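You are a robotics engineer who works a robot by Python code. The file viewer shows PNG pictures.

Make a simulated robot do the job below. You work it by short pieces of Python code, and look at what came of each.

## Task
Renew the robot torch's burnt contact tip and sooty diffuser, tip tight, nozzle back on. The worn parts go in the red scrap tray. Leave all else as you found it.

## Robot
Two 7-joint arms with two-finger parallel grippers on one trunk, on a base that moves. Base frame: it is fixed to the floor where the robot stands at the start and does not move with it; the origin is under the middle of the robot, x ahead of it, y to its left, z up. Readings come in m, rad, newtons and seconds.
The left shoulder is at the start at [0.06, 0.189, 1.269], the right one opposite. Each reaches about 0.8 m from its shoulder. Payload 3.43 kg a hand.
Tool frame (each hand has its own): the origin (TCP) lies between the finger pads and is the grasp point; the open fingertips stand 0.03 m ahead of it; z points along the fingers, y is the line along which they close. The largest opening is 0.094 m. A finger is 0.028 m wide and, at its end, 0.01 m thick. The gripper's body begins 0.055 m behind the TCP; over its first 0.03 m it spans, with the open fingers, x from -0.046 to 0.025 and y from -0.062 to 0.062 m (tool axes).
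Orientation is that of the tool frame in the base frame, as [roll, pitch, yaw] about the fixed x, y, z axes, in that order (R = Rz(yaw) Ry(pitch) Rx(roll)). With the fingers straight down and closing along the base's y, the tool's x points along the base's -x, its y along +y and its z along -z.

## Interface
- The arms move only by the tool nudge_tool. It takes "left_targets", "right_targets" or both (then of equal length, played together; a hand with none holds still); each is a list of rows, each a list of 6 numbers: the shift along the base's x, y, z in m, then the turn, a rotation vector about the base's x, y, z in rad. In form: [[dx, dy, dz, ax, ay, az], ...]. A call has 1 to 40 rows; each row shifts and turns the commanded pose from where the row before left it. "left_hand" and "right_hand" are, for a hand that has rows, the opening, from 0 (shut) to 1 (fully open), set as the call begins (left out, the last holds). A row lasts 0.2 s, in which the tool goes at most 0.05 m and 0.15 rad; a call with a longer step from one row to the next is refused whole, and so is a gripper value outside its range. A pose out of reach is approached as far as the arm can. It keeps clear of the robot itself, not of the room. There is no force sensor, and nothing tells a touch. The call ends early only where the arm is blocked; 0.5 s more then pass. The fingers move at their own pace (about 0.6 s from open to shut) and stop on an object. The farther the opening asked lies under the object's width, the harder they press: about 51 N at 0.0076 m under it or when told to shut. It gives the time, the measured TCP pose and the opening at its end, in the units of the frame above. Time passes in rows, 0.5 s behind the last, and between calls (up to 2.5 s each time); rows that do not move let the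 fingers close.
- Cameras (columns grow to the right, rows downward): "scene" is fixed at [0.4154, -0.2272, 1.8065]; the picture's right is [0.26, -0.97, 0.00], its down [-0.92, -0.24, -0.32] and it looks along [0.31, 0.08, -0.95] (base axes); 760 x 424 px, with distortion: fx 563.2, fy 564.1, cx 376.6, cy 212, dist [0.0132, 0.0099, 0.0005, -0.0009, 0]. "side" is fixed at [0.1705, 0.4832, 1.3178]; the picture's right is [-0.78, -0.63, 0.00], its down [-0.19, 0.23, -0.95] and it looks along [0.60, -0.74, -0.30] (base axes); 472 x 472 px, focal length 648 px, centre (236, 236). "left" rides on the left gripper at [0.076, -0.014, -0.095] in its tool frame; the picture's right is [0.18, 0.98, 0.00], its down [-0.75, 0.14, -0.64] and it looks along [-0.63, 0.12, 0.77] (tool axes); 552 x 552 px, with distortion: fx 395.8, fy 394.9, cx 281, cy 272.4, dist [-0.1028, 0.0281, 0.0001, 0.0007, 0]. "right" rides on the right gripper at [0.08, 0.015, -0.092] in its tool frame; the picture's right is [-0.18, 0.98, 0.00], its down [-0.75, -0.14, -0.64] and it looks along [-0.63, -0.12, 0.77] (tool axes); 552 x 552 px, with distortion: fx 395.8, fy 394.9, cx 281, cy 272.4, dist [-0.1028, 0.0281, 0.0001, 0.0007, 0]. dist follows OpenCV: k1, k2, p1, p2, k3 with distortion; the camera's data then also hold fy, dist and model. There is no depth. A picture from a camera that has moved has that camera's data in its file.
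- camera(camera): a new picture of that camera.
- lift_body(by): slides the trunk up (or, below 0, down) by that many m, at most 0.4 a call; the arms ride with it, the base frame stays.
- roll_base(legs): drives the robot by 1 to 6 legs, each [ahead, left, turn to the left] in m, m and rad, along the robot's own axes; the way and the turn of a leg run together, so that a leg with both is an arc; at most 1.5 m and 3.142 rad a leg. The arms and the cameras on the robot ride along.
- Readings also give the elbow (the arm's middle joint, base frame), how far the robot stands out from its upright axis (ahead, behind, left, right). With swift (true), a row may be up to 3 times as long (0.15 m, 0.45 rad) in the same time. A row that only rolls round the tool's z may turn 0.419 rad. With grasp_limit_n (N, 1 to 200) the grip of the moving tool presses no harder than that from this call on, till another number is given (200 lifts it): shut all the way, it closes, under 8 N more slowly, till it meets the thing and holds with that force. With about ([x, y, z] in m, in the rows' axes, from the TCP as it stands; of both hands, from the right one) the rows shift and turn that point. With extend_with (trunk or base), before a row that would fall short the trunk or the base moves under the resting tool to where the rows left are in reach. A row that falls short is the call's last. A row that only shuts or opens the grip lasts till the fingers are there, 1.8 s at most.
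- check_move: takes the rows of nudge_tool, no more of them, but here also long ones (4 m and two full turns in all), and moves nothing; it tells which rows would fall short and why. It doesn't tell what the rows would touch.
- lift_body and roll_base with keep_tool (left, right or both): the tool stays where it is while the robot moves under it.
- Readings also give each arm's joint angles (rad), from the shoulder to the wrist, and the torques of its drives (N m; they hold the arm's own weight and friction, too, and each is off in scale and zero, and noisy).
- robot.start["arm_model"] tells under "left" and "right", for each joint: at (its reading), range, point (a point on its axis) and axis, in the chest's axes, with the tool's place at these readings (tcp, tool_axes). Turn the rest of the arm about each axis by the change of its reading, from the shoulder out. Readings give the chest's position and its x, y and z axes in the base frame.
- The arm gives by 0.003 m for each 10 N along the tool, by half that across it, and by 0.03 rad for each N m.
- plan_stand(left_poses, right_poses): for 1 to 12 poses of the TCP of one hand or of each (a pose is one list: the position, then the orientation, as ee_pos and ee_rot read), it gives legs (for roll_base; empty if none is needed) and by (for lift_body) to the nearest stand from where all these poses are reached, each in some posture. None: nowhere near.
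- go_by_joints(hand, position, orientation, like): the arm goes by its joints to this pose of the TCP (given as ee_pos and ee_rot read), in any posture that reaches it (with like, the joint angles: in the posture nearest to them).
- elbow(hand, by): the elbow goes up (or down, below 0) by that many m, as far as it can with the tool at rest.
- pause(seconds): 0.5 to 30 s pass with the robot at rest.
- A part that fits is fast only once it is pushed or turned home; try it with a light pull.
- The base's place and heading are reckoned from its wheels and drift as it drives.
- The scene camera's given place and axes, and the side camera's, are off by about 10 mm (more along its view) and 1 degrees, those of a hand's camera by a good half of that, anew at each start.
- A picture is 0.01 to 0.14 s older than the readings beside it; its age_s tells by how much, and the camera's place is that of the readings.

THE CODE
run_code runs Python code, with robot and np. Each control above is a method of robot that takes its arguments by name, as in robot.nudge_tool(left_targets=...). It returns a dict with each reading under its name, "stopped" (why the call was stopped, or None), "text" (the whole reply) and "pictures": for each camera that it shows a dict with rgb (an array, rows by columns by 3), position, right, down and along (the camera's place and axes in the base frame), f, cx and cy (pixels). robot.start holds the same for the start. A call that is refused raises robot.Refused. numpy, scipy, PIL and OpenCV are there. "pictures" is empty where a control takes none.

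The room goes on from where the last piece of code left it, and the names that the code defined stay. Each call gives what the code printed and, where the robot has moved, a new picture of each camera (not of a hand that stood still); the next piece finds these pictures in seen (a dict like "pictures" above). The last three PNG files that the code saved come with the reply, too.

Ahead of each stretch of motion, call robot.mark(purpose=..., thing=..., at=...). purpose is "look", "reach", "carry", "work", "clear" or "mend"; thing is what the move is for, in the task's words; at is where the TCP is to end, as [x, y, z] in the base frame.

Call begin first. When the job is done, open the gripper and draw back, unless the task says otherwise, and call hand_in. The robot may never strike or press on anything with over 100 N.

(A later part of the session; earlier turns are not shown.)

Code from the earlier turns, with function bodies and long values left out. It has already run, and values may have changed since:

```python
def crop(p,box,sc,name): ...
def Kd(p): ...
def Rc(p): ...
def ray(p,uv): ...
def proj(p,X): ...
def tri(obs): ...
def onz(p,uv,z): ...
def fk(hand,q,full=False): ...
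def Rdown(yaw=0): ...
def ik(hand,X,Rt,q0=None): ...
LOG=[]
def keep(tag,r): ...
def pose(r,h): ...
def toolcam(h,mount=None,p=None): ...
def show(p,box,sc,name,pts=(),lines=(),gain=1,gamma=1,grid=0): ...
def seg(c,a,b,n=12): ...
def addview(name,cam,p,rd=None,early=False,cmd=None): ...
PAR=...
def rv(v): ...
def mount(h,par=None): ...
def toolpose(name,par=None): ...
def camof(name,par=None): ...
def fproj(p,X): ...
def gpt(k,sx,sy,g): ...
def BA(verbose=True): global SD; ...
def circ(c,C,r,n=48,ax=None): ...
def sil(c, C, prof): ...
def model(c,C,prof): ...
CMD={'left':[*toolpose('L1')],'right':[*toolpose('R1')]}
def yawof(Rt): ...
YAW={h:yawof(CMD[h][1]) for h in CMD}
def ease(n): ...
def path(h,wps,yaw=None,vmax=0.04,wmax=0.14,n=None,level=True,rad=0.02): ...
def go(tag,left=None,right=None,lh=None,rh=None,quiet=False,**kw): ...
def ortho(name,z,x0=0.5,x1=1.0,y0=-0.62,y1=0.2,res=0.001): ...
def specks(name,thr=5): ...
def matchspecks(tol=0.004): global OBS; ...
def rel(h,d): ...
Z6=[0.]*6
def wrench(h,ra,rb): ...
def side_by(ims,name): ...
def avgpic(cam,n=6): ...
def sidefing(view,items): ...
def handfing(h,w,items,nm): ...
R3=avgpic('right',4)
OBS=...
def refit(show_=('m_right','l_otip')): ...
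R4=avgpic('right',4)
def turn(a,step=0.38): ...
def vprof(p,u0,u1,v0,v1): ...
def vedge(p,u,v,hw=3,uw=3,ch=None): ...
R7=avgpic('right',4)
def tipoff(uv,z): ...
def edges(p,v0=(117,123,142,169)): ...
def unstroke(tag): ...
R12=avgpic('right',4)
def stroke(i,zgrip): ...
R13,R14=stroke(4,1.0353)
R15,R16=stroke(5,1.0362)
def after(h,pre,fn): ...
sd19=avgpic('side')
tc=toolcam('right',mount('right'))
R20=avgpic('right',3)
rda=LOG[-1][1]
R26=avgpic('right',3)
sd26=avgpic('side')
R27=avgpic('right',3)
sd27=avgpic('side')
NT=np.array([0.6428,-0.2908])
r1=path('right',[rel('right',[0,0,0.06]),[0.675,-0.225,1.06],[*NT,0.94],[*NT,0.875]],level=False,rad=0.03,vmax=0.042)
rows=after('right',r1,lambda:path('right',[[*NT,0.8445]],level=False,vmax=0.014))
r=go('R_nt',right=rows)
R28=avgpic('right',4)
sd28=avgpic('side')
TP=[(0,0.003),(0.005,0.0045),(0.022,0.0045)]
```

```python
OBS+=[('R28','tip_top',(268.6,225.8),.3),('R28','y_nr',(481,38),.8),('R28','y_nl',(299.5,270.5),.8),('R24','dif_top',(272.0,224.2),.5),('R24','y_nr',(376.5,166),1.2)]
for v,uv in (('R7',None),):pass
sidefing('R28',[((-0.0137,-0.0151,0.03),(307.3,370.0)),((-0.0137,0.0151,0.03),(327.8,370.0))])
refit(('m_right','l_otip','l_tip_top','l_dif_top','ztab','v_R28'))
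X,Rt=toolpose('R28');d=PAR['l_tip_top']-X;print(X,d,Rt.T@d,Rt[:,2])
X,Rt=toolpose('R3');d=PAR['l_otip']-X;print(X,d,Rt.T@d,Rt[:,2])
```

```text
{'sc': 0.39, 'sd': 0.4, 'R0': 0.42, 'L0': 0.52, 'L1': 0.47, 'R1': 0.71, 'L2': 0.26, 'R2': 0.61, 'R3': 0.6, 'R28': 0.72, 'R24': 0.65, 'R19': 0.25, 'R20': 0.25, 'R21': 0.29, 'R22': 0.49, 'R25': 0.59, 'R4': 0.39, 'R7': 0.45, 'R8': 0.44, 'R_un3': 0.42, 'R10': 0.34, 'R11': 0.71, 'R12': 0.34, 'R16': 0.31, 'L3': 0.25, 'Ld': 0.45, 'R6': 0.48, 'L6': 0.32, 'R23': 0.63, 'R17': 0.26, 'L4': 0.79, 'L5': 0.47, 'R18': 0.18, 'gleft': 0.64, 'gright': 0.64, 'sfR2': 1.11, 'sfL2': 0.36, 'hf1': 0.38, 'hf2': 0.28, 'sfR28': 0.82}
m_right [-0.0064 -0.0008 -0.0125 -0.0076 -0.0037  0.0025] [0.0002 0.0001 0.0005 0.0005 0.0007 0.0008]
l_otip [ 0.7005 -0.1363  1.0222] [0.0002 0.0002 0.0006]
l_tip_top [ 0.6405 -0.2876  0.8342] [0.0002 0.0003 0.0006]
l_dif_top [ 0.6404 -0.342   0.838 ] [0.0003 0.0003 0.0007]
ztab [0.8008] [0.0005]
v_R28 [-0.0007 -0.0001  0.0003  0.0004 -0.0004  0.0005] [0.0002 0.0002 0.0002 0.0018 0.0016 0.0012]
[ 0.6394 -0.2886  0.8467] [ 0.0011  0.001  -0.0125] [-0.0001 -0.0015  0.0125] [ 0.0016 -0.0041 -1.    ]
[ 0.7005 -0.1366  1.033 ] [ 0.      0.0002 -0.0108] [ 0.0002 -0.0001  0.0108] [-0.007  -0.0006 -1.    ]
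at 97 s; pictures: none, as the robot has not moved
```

```python
go('R_c',right=[[0.0011,0.001,-0.001,0,0,0]],rh=0.2,grasp_limit_n=200)
R29=avgpic('right',3)
go('R_gnt',right=[Z6],rh=0.0);rdg=LOG[-1][1]
R30=avgpic('right',3)
side_by([show(q,(235,150,315,260),7,None,grid=10,gamma=0.7) for q in(R29,R30,R4)],'a.png')
```

```text
R_c right cmd [ 0.6439 -0.2898  0.8435] 2.28 err mm [-1.9  2.   2.7] rot [-0.007  0.001  0.001] w 0.0194 q7 -2.012 tau [-0.11, -13.95, -6.11, -1.05, 0.0, -0.02, -0.05]
R_gnt right cmd [ 0.6439 -0.2898  0.8435] 2.28 err mm [-2.4  1.9  2.2] rot [-0.006  0.002 -0.002] w 0.0084 q7 -2.007 tau [-0.48, -13.59, -6.96, -1.94, -0.01, -0.21, 0.01]
at 98 s; pictures: scene, right, side, a.png
```

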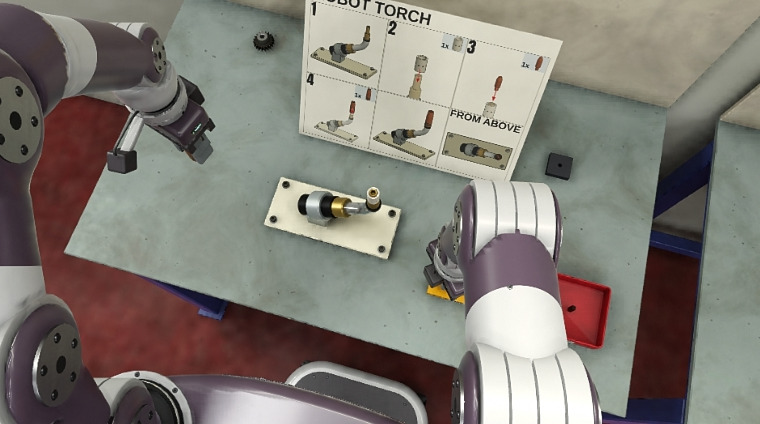

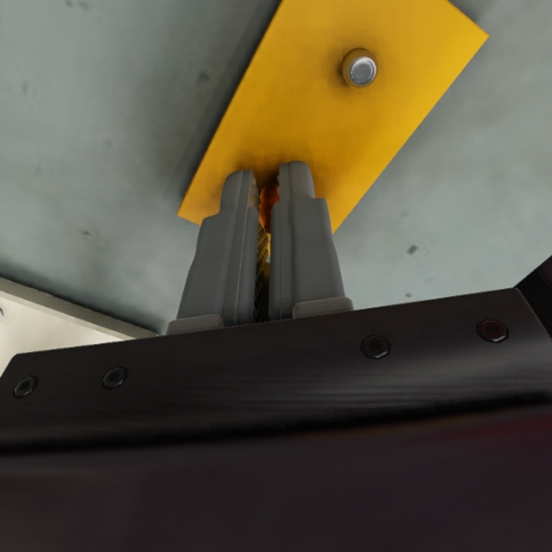

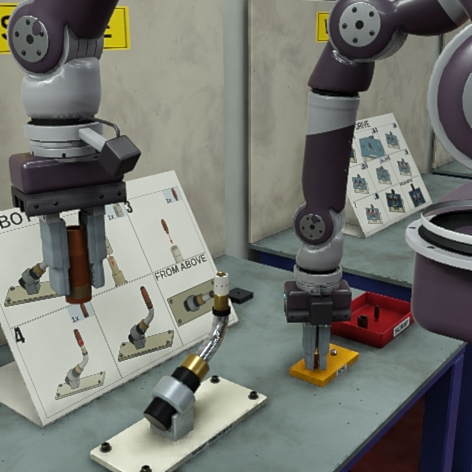

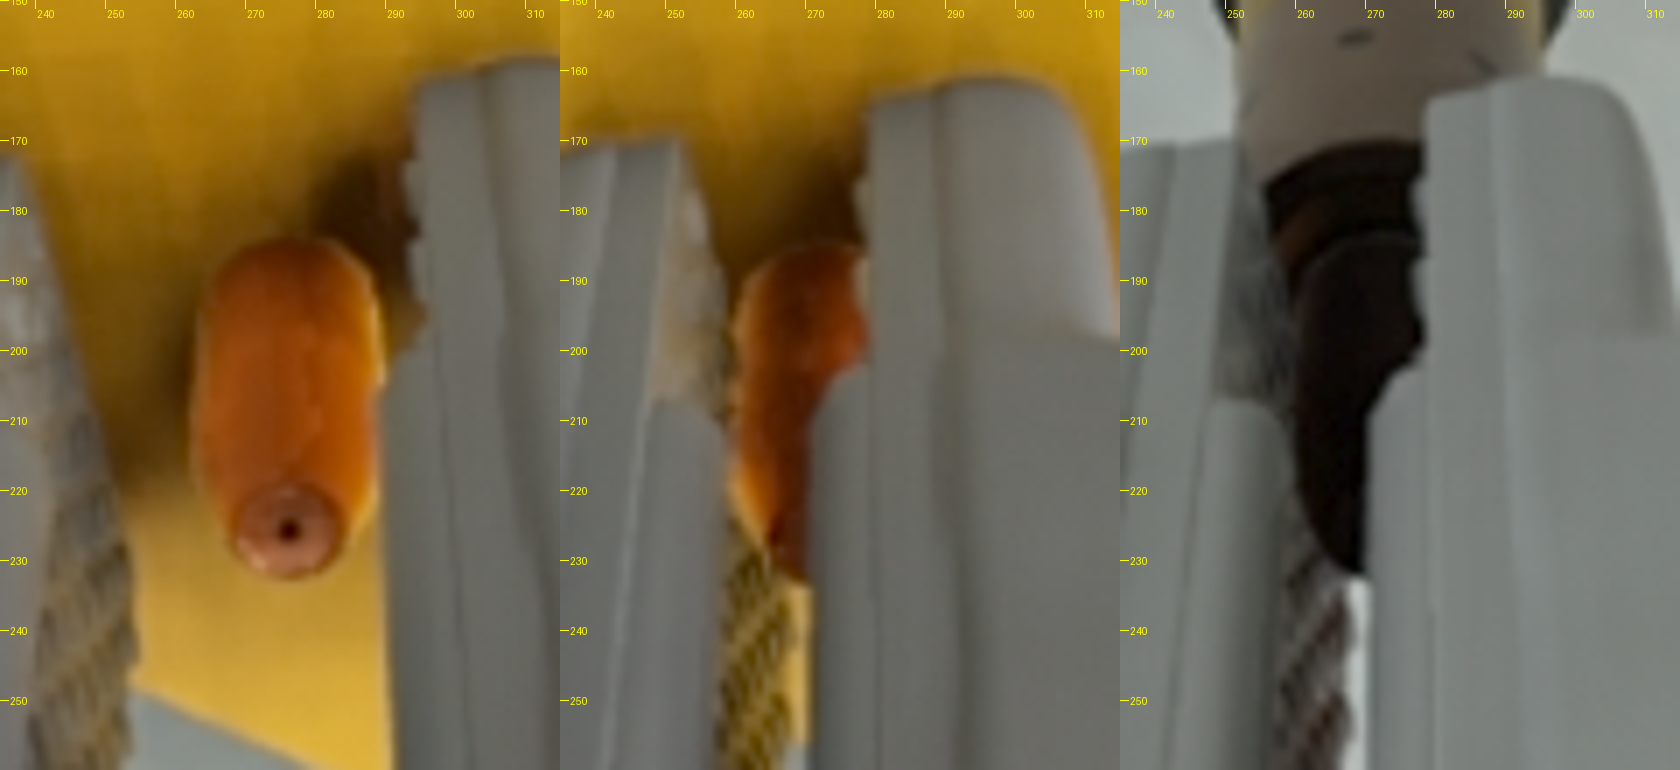

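```python
robot.mark(purpose='carry',thing='new contact tip',at=[0.7005,-0.1363,1.037])
AX=np.array([0.7030,-0.1388])
pre=[[0,0,0.003,0,0,0],[0,0,0.006,0,0,0],[0,0,0.01,0,0,0]]
r1=after('right',pre,lambda:path('right',[rel('right',[0,0,0.07]),[0.675,-0.215,1.065],[*AX,1.068],[*AX,1.058]],yaw=3.35,level=False,rad=0.04,vmax=0.04))
rows=after('right',r1,lambda:path('right',[[*AX,1.0445]],level=False,vmax=0.007))
print(CMD['right'][0]+np.cumsum(np.array(rows)[:,:3],0));print(robot.check_move(right_targets=rows)['text'])
r=go('R_nt2',right=rows)
R31=avgpic('right',4);addview('R31','right',R31,LOG[-1][1]);sd31=avgpic('side')
side_by([show(q,(235,100,315,250),7,None,gamma=0.7,grid=10) for q in(R16,R31)],'a.png')
show(sd31,(195,245,250,305),15,'b.png',gamma=0.8,grid=10)
```

```text
[[ 0.6439 -0.2898  0.8465]
 [ 0.6439 -0.2898  0.8525]
 [ 0.6439 -0.2898  0.8625]
 [ 0.6439 -0.2898  0.872 ]
 [ 0.6439 -0.2898  0.891 ]
 [ 0.6447 -0.2878  0.9194]
 [ 0.6495 -0.2764  0.9552]
 [ 0.6569 -0.2585  0.988 ]
 [ 0.6645 -0.2402  1.0204]
 [ 0.6732 -0.2187  1.0503]
 [ 0.6854 -0.1867  1.0655]
 [ 0.6952 -0.1599  1.0668]
 [ 0.7018 -0.1422  1.0654]
 [ 0.703  -0.1388  1.058 ]
 [ 0.703  -0.1388  1.0513]
 [ 0.703  -0.1388  1.0445]]
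every row is in reach
R_nt2 right cmd [ 0.703  -0.1388  1.0445] 3.35 err mm [-1.9  2.1 -0.1] rot [0.001 0.    0.002] w 0.0084 q7 -2.833 tau [-0.3, -14.8, -8.76, -4.07, -0.06, -0.08, 0.0]
at 102 s; pictures: scene, right, side, a.png, b.png
```

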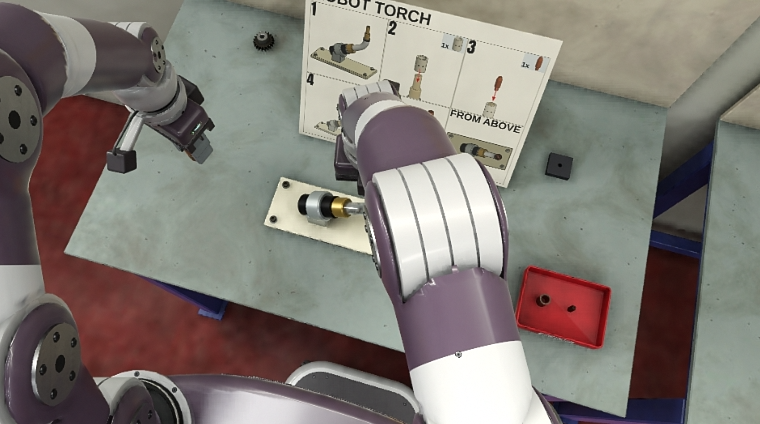

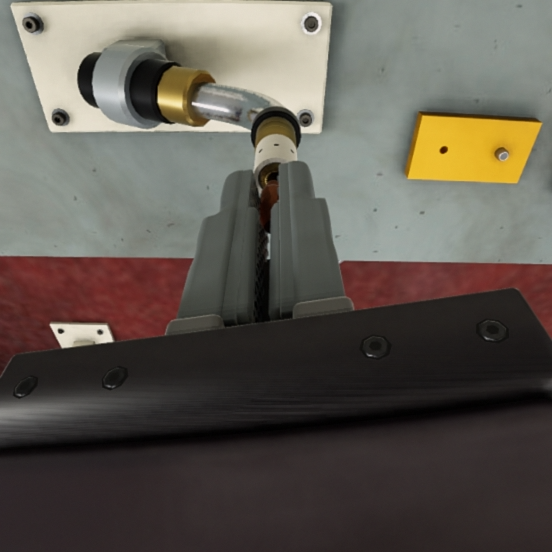

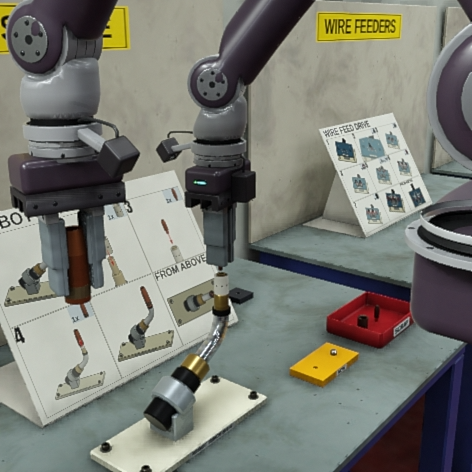

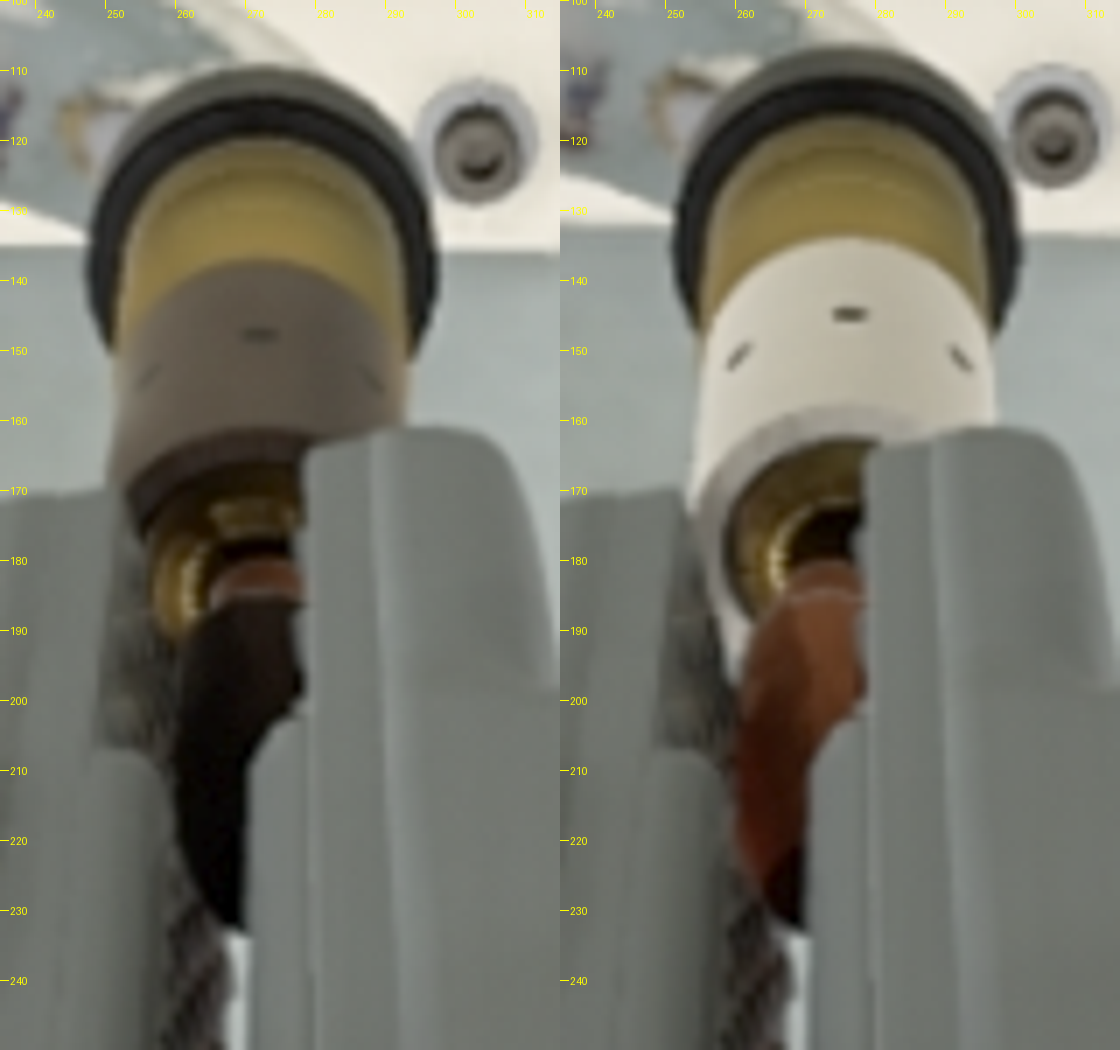

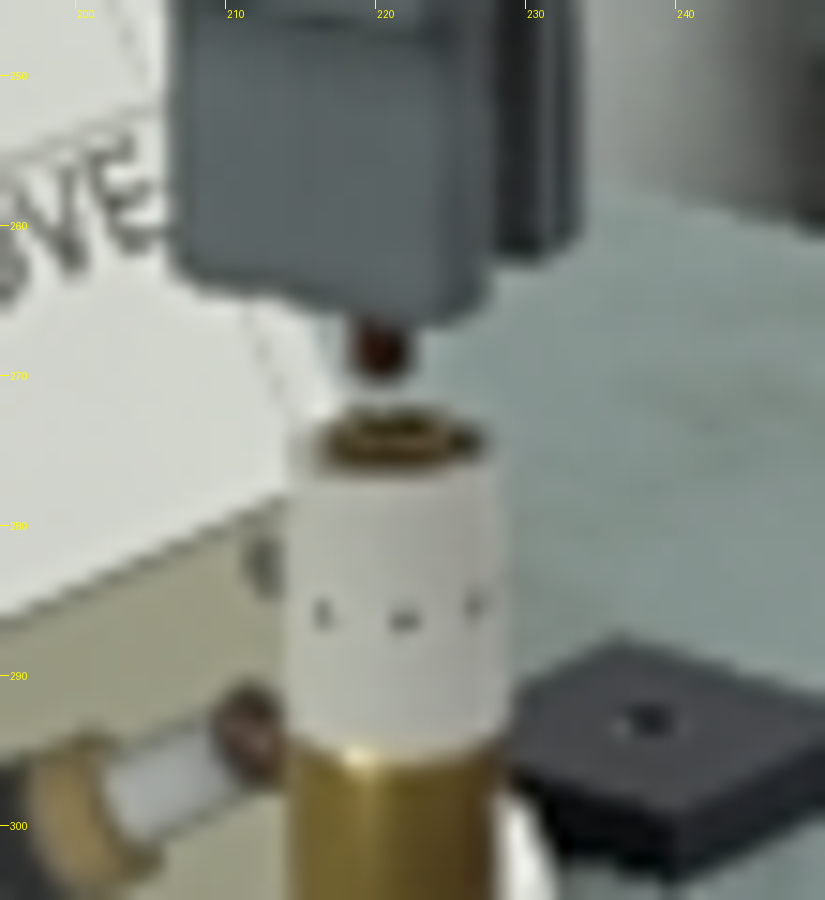

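```python
rda=LOG[-1][1]
r=go('R_t1',right=[[0.0002,-0.0009,-0.0015,0,0,0],[0,0,-0.002,0,0,0]])
R32=avgpic('right',4);sd32=avgpic('side')
side_by([show(R32,(240,100,310,210),9,None,gamma=0.7,grid=10),show(sd32,(200,250,245,295),18,None,gamma=0.8,grid=10)],'a.png')
def ringu(p,v):
    g=p['rgb'][v-2:v+3,240:308].astype(float).mean((0,2));d=np.diff(g)
    i=np.argmin(d[:14]);j=54+np.argmax(d[54:])
    f=lambda k:(abs(d[k-1:k+2])*(np.arange(k-1,k+2)+241)).sum()/abs(d[k-1:k+2]).sum()
    return round((f(i)+f(j))/2,2)
print([ringu(p,v) for p,v in((R7,140),(R12,140),(R14,140),(R16,138),(R31,135),(R32,138))])
```

```text
R_t1 right cmd [ 0.7032 -0.1397  1.041 ] 3.35 err mm [-3.5  2.  -0.4] rot [ 0.001 -0.002  0.001] w 0.0084 q7 -2.834 tau [-0.41, -15.19, -8.79, -4.06, -0.06, -0.06, 0.02]
[np.float64(273.3), np.float64(273.66), np.float64(273.97), np.float64(272.42), np.float64(275.98), np.float64(272.36)]
at 102 s; pictures: scene, right, side, a.png
```

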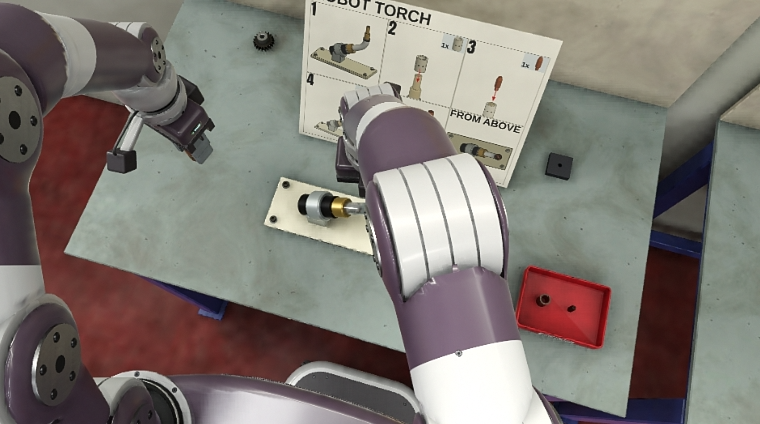

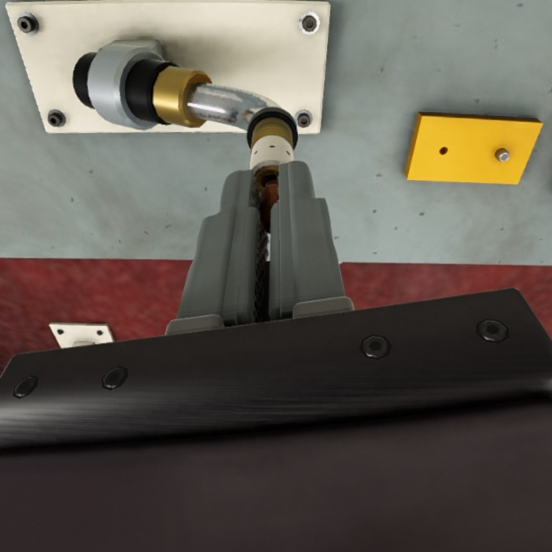

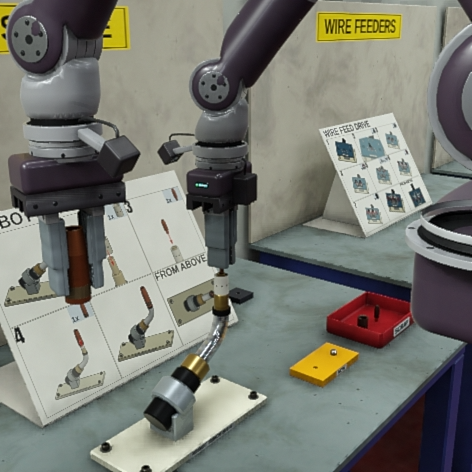

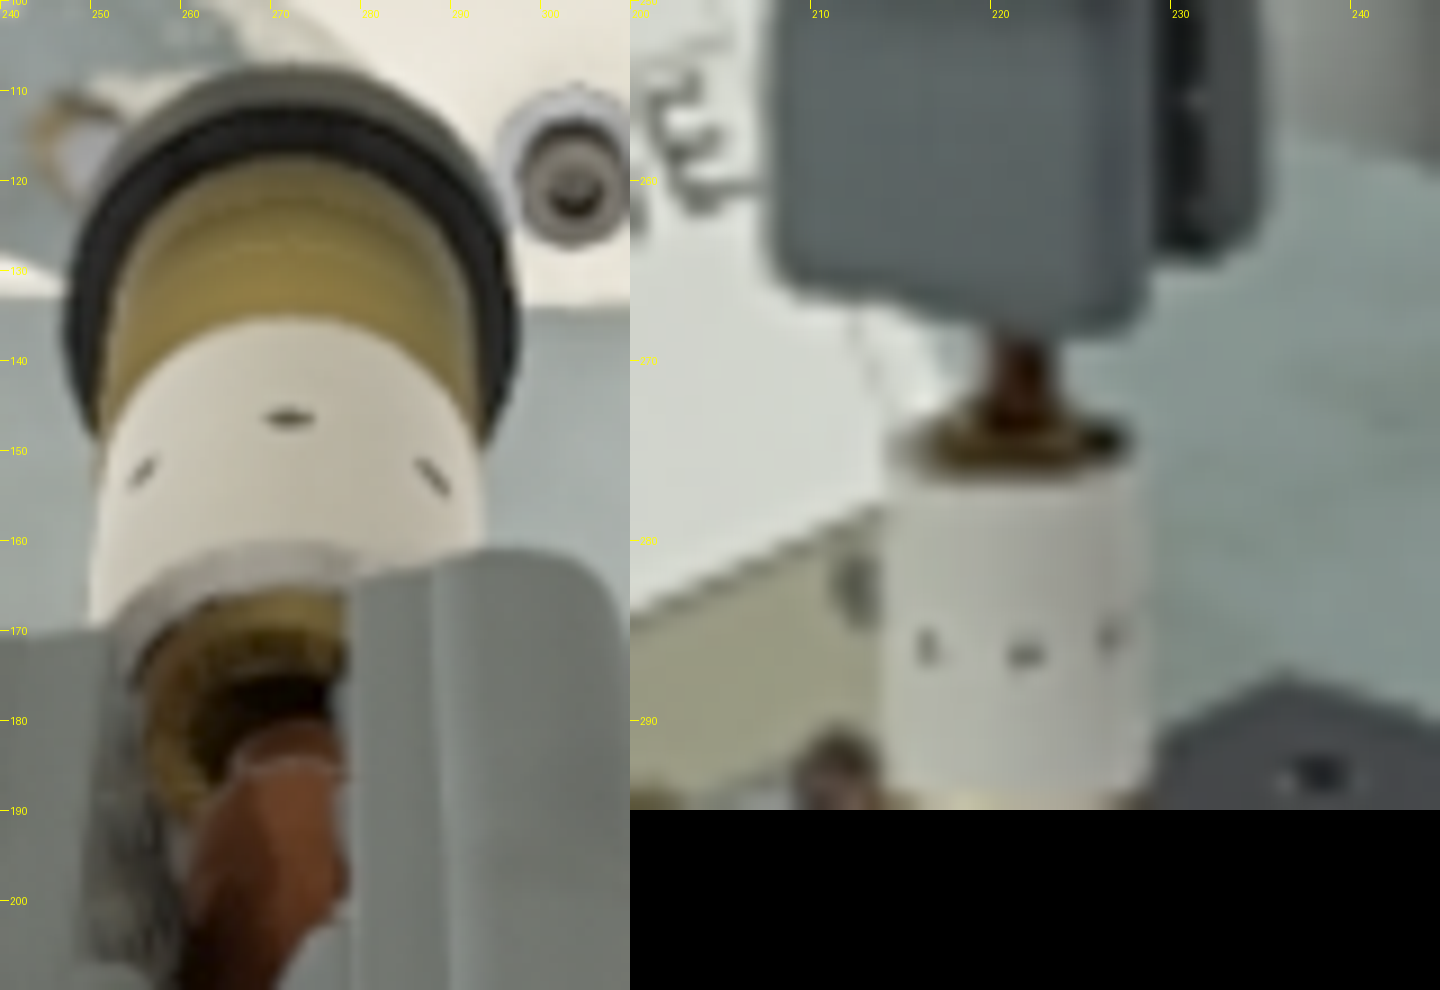

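```python
r=go('R_t2',right=[[0.0005,0.0004,-0.001,0,0,0]])
R33=avgpic('right',4);sd33=avgpic('side')
side_by([show(R33,(240,100,310,210),9,None,gamma=0.7,grid=10),show(sd33,(200,250,245,295),18,None,gamma=0.8,grid=10)],'a.png')
print(ringu(R33,138),wrench('right',rda,r))
```

```text
R_t2 right cmd [ 0.7037 -0.1393  1.04  ] 3.35 err mm [-3.9  0.9 -0.5] rot [0.001 0.    0.001] w 0.0084 q7 -2.834 tau [-0.01, -15.51, -9.01, -3.83, 0.05, -0.08, -0.03]
272.69 [-1.29 -1.31  1.39  0.43 -0.16  0.03]
at 103 s; pictures: scene, side, a.png
```

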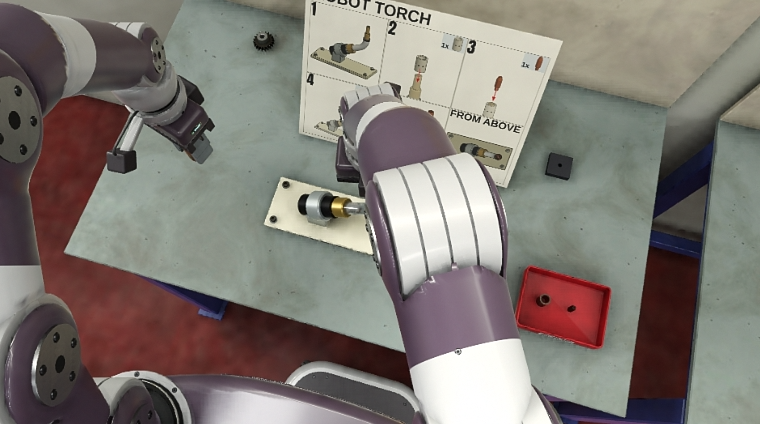

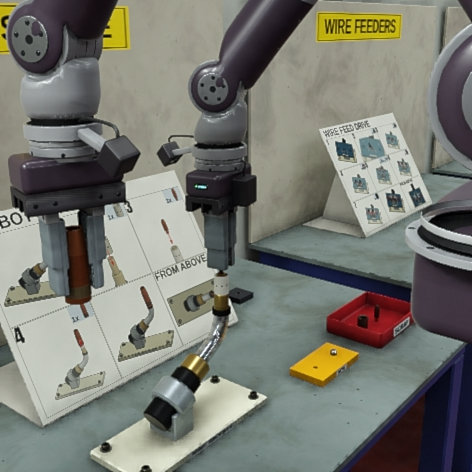

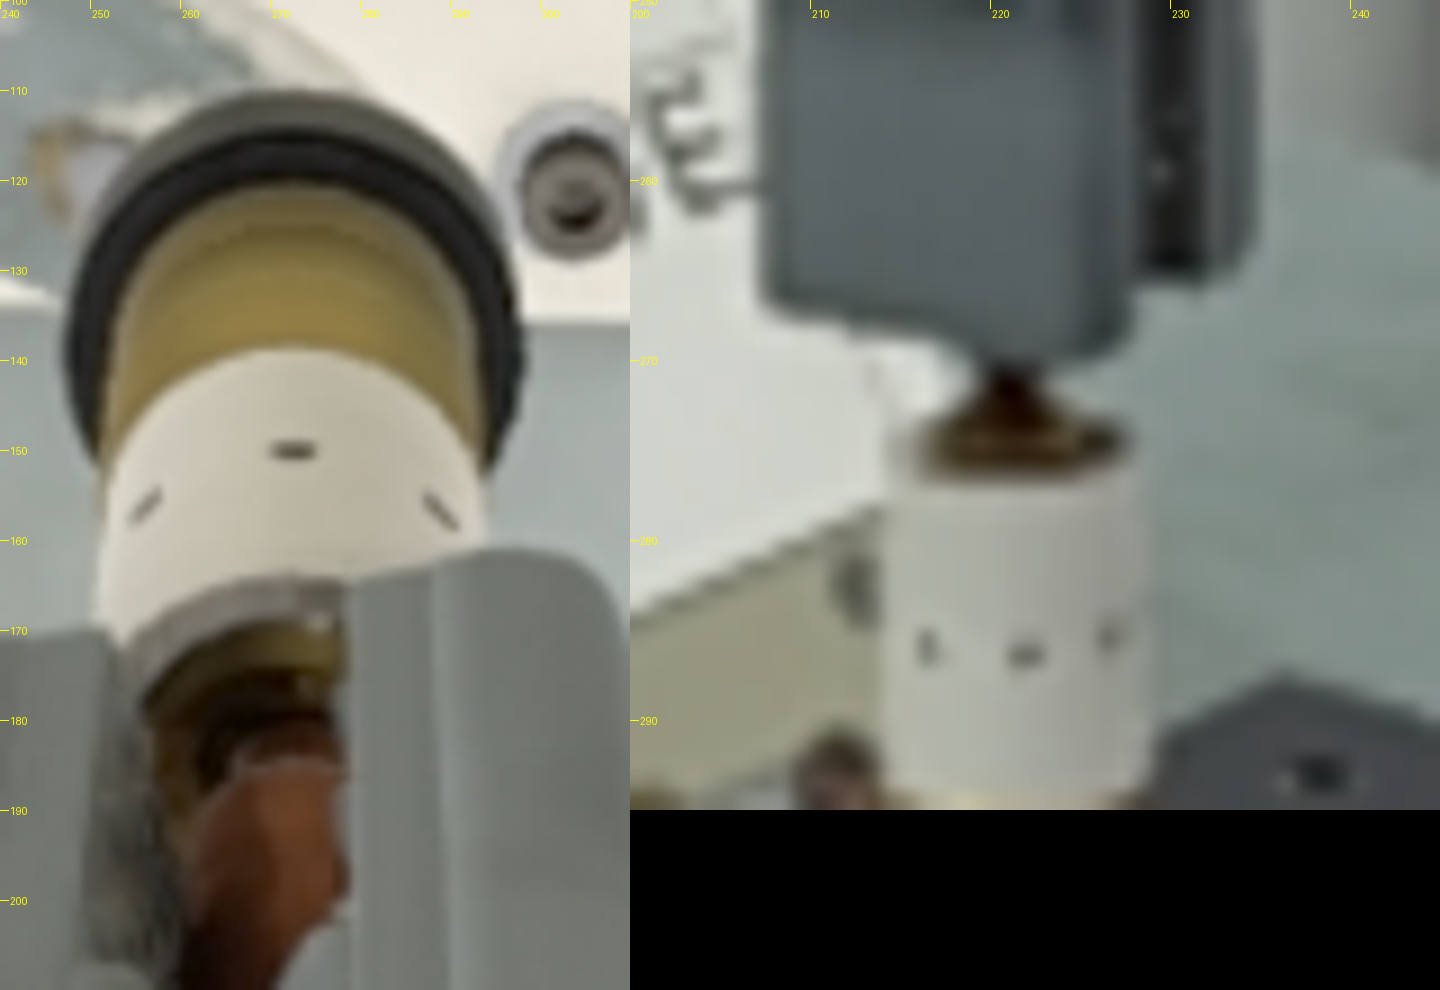

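```python
r=go('R_t3',right=[[0.0002,0.0003,-0.001,0,0,0],[0,0,-0.0015,0,0,0],[0,0,-0.0015,0,0,0]])
R34=avgpic('right',4);sd34=avgpic('side')
side_by([show(q,(240,100,310,245),7,None,gamma=0.7,grid=10) for q in(R14,R34)]+[show(sd34,(205,255,240,295),18,None,gamma=0.8,grid=10)],'a.png')
print(ringu(R34,140),wrench('right',rda,r))
```

```text
R_t3 right cmd [ 0.7039 -0.139   1.036 ] 3.35 err mm [-4.2  1.6  1.9] rot [0.001 0.    0.001] w 0.0084 q7 -2.836 tau [0.4, -13.48, -8.23, -4.48, -0.1, -0.33, -0.06]
274.04 [ 3.52  0.28 -3.41  0.06  0.48  0.06]
at 104 s; pictures: scene, side, a.png
```

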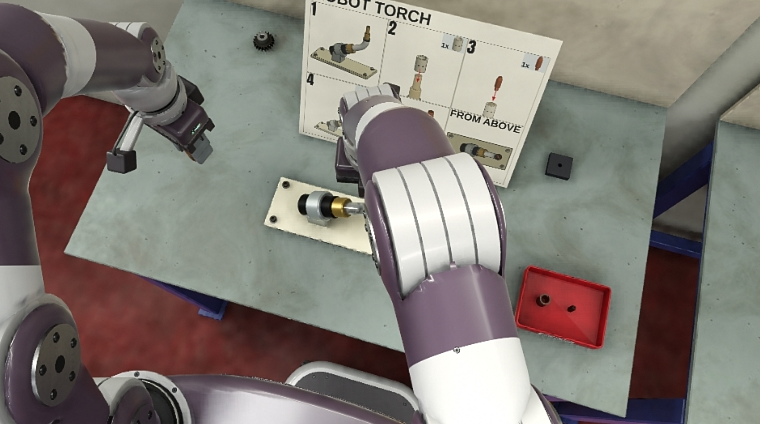

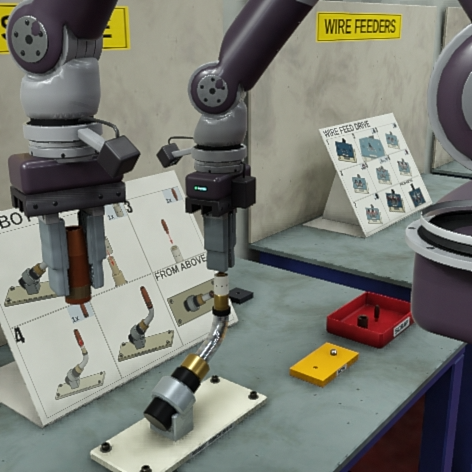

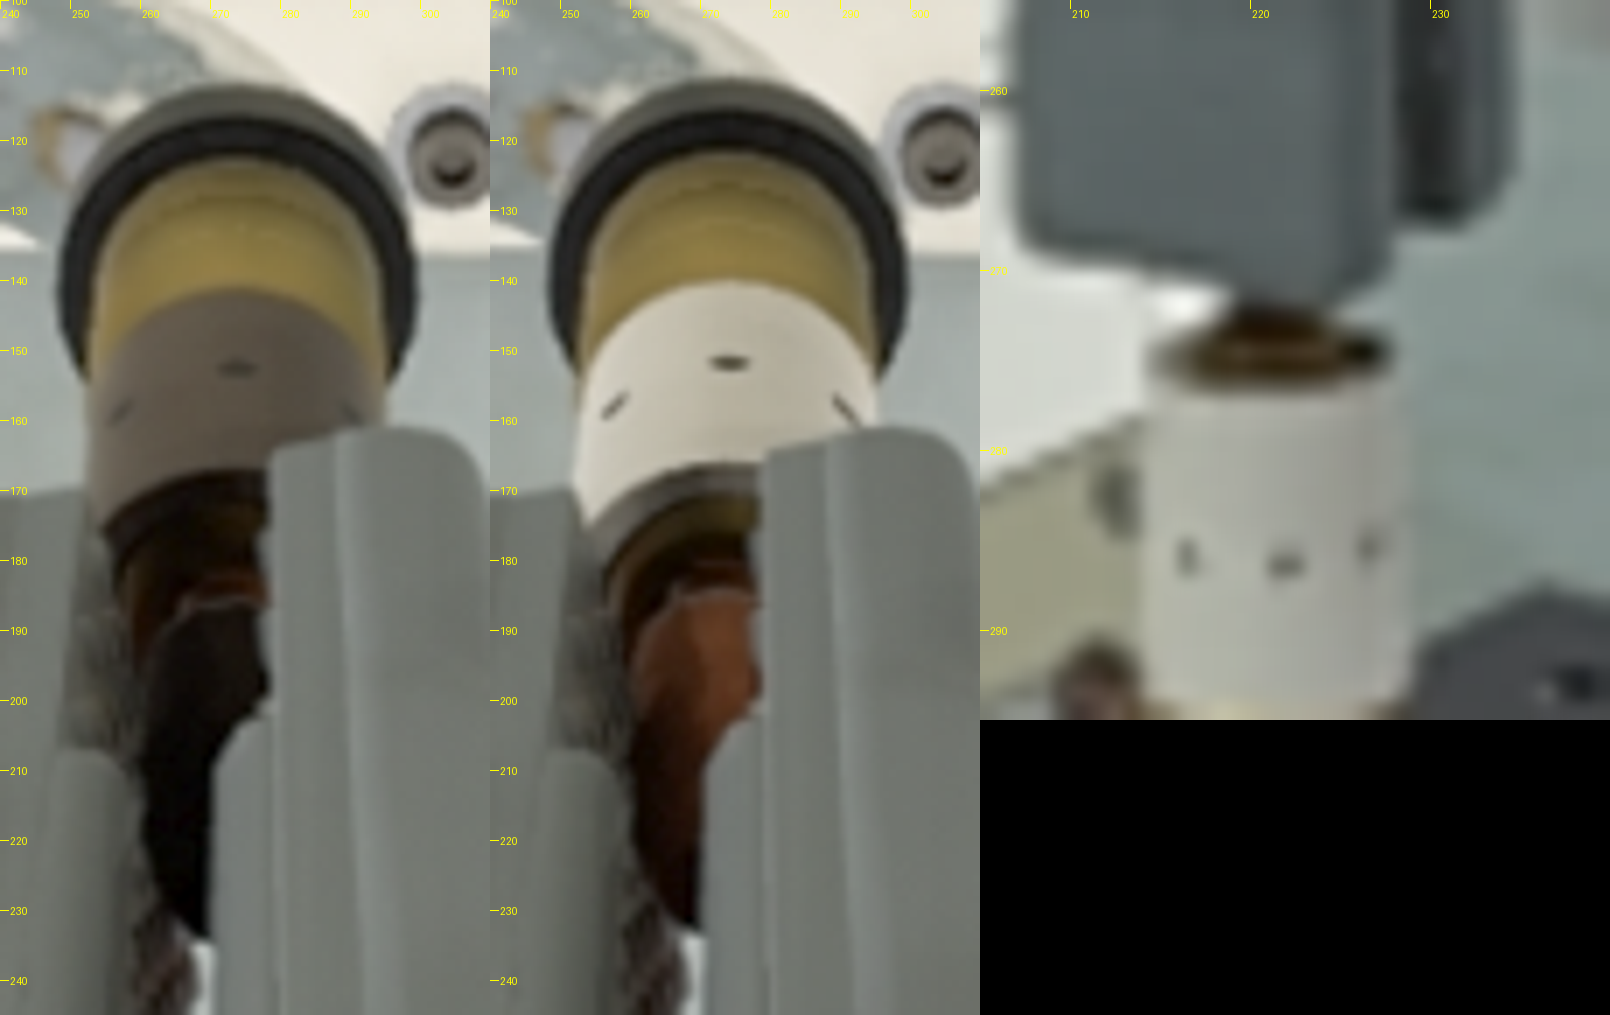

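```python
def edges2(p,v):
    return vedge(p,273,v[0],2),vedge(p,273,v[1]),vedge(p,273,v[2],ch=np.array([0,0,1.])),vedge(p,272,v[3])
print(edges2(R34,(115,121,140,166)))
robot.mark(purpose='work',thing='new contact tip',at=[0.7005,-0.1363,1.033])
r=go('R_in1',right=[[-0.0005,0,-0.0006,0,0,-0.1]]+turn(-5.6,0.38));print(wrench('right',rda,r))
R35=avgpic('right',4);sd35=avgpic('side')
print(edges2(R35,(116,122,141,167)))
side_by([show(q,(240,100,310,245),7,None,gamma=0.7,grid=10) for q in(R34,R35)]+[show(sd35,(205,255,240,295),18,None,gamma=0.8,grid=10)],'a.png')
```

```text
(115.51, 121.76, 140.44, 166.12)
R_in1 right cmd [ 0.7034 -0.139   1.0354] -2.35 err mm [-3.8  2.6  1.8] rot [-0.003  0.    -0.005] w 0.0084 q7 2.876 tau [-1.04, -14.54, -9.24, -4.43, 0.04, -0.15, 0.01]
[ 0.64  2.15 -0.21 -0.26  0.14 -0.01]
(116.14, 122.47, 141.41, 167.34)
at 108 s; pictures: scene, right, side, a.png
```

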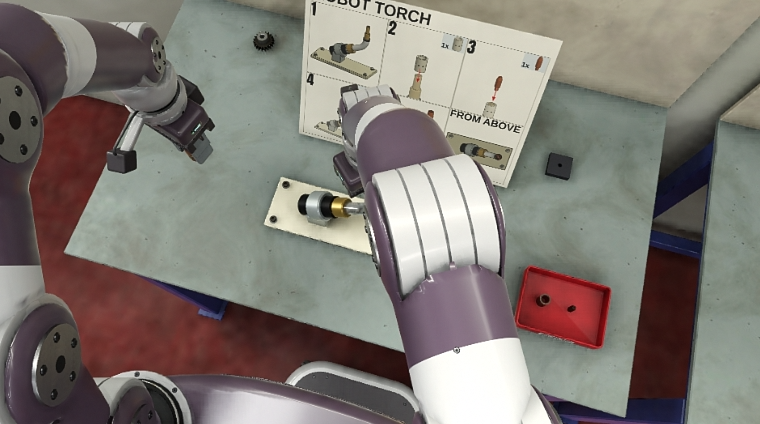

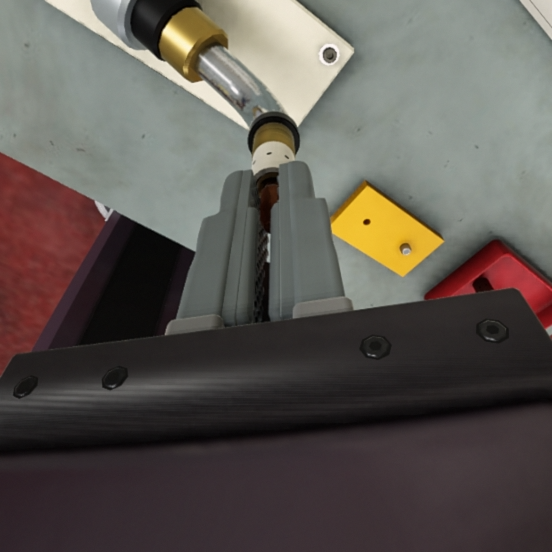

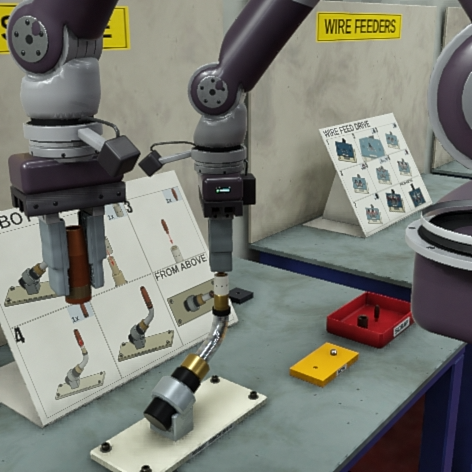

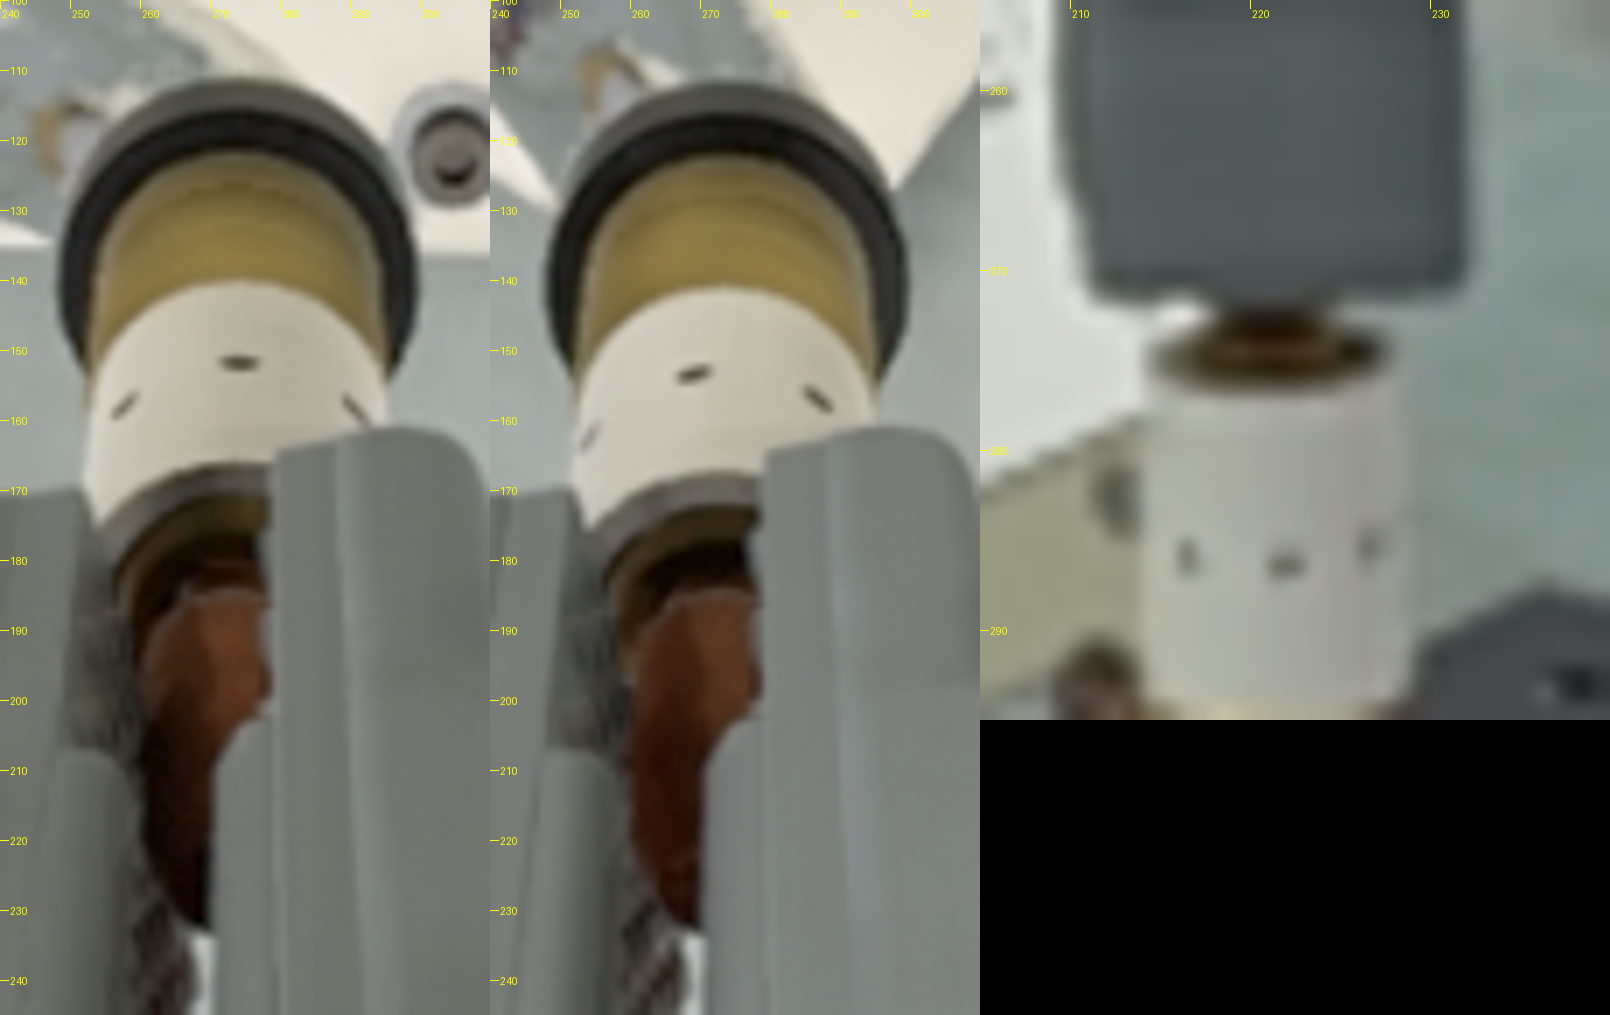

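```python
def instroke(i,a=5.7,dz=-0.0009):
    go('R_wb%d'%i,right=[Z6]+turn(3.35-YAW['right'],0.41),rh=0.18)
    pa=avgpic('right',3)
    go('R_ig%d'%i,right=[Z6],rh=0.0,quiet=True);rdg=LOG[-1][1]
    r=go('R_in%d'%i,right=[[0,0,dz/2,0,0,-0.1]]+turn(-(a-0.2),0.41)+[[0,0,dz/2,0,0,-0.1]]);print(wrench('right',rdg,r))
    return pa,avgpic('right',3)
R36,R37=instroke(2)
ok=abs(LOG[-1][1]['right_joint torques'][6])<0.12
if ok: R38,R39=instroke(3)
side_by([show(q,(240,100,310,245),6,None,gamma=0.7,grid=10) for q in([R36,R37]+([R38,R39] if ok else []))],'a.png')
```

```text
R_wb2 right cmd [ 0.7034 -0.139   1.0354] 3.35 err mm [-3.4  2.9  1.4] rot [-0.001 -0.001  0.003] w 0.0174 q7 -2.833 tau [-0.55, -14.2, -9.09, -4.33, -0.07, 0.1, 0.03]
R_in2 right cmd [ 0.7034 -0.139   1.0345] -2.35 err mm [-1.9  0.8 -0.3] rot [-0.003  0.002 -0.003] w 0.0084 q7 2.869 tau [0.11, -14.85, -9.51, -4.79, -0.15, -0.15, -0.04]
[ 5.37  1.11 -0.75 -0.28  0.69  0.04]
R_wb3 right cmd [ 0.7034 -0.139   1.0345] 3.35 err mm [-1.4  1.2 -0.6] rot [-0.003 -0.005  0.003] w 0.0172 q7 -2.827 tau [-0.53, -15.17, -8.91, -3.87, -0.11, 0.01, -0.02]
R_in3 right cmd [ 0.7034 -0.139   1.0336] -2.35 err mm [-2.4  2.7 -0.2] rot [0.    0.    0.001] w 0.0079 q7 2.862 tau [0.33, -15.76, -9.63, -4.63, -0.07, -0.23, -0.03]
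[-4.99 -1.21  1.84  0.3  -0.46  0.01]
at 126 s; pictures: scene, side, a.png
```

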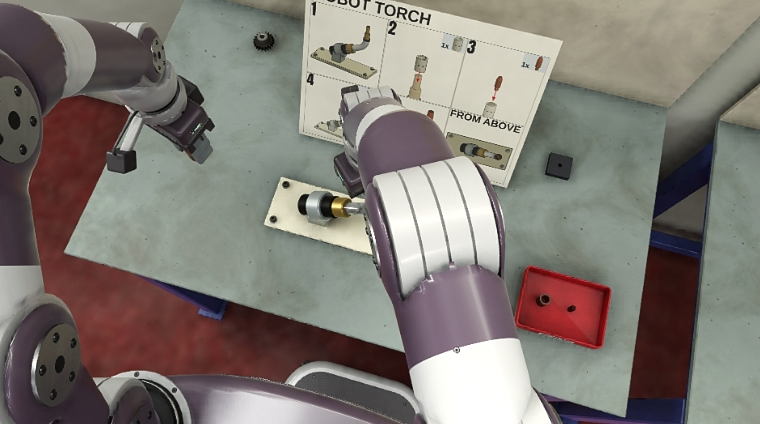

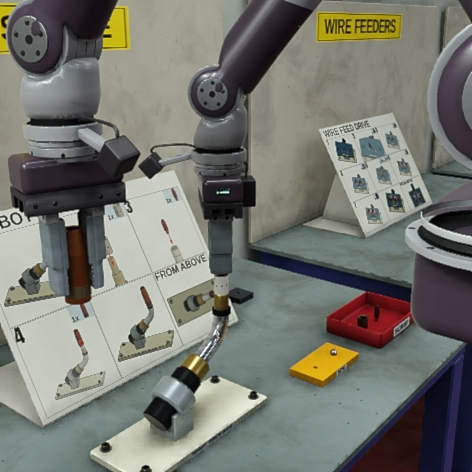

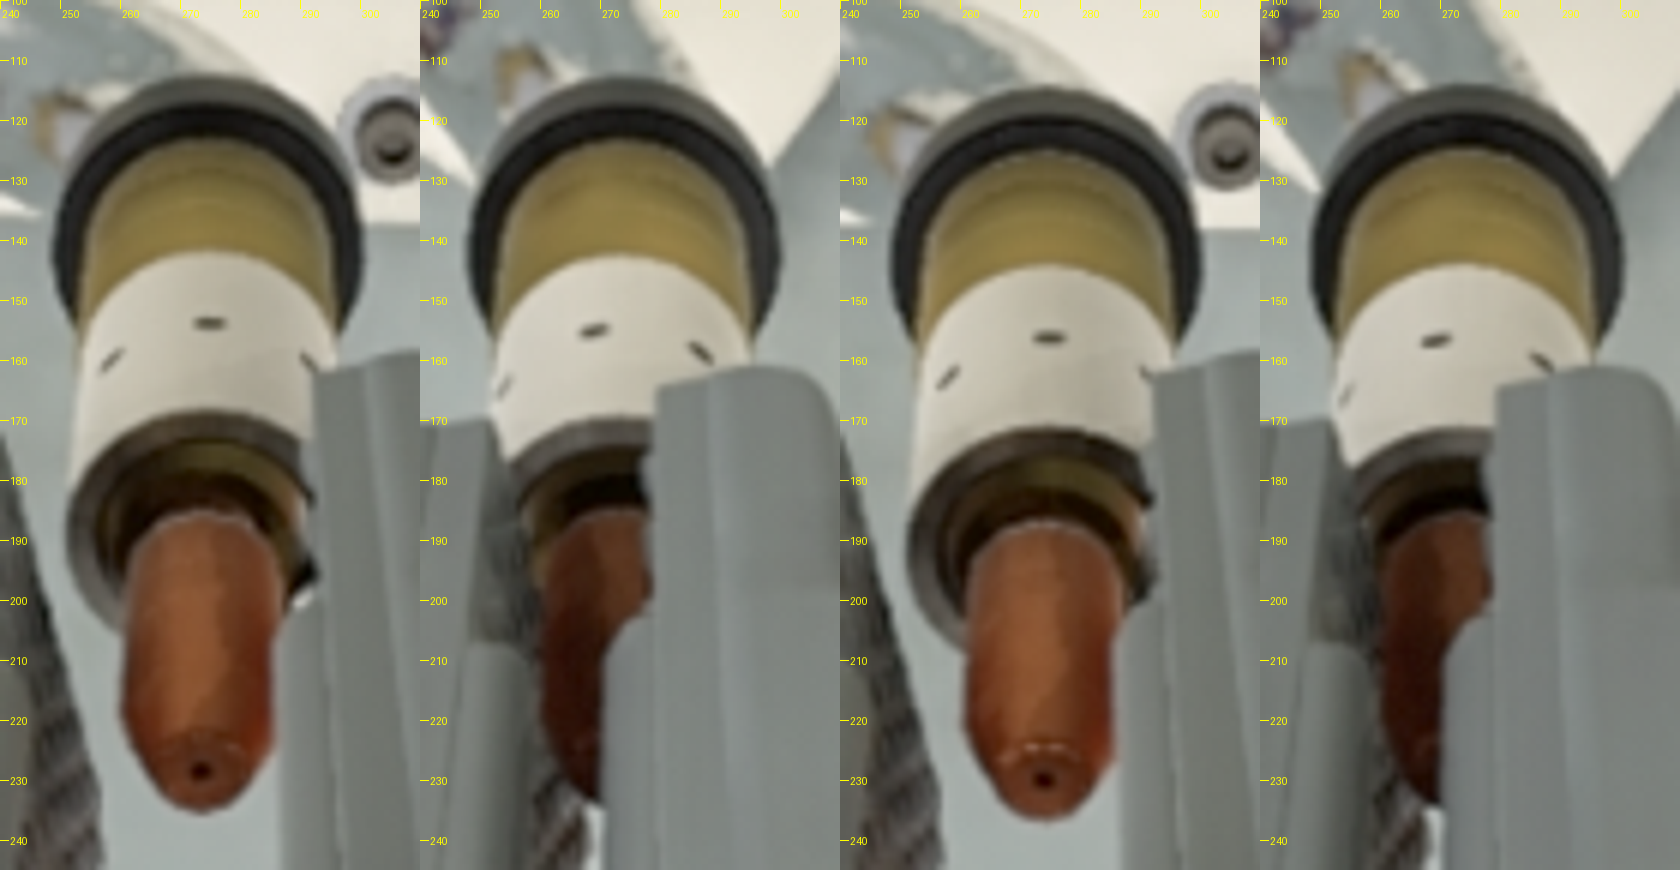

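```python
R40,R41=instroke(4,a=4.7,dz=-0.0008)
print(vedge(R40,272,171),vedge(R40,273,235,4))
side_by([show(q,(240,100,310,245),6,None,gamma=0.7,grid=10) for q in[R3,R40,R41]],'a.png')
```

```text
R_wb4 right cmd [ 0.7034 -0.139   1.0336] 3.35 err mm [-2.5  2.8  1.2] rot [-0.006 -0.     0.003] w 0.0172 q7 -2.829 tau [-0.23, -14.66, -8.93, -3.97, -0.05, 0.01, 0.02]
R_in4 right cmd [ 0.7034 -0.139   1.0328] -1.35 err mm [-3.8  2.5  0.2] rot [ 0.002  0.006 -0.006] w 0.0082 q7 1.864 tau [1.31, -15.04, -9.63, -4.54, -0.29, 0.06, -0.03]
[ 5.02 -2.74  0.64 -0.04  0.68  0.06]
172.23 236.09
at 135 s; pictures: scene, right, side, a.png
```

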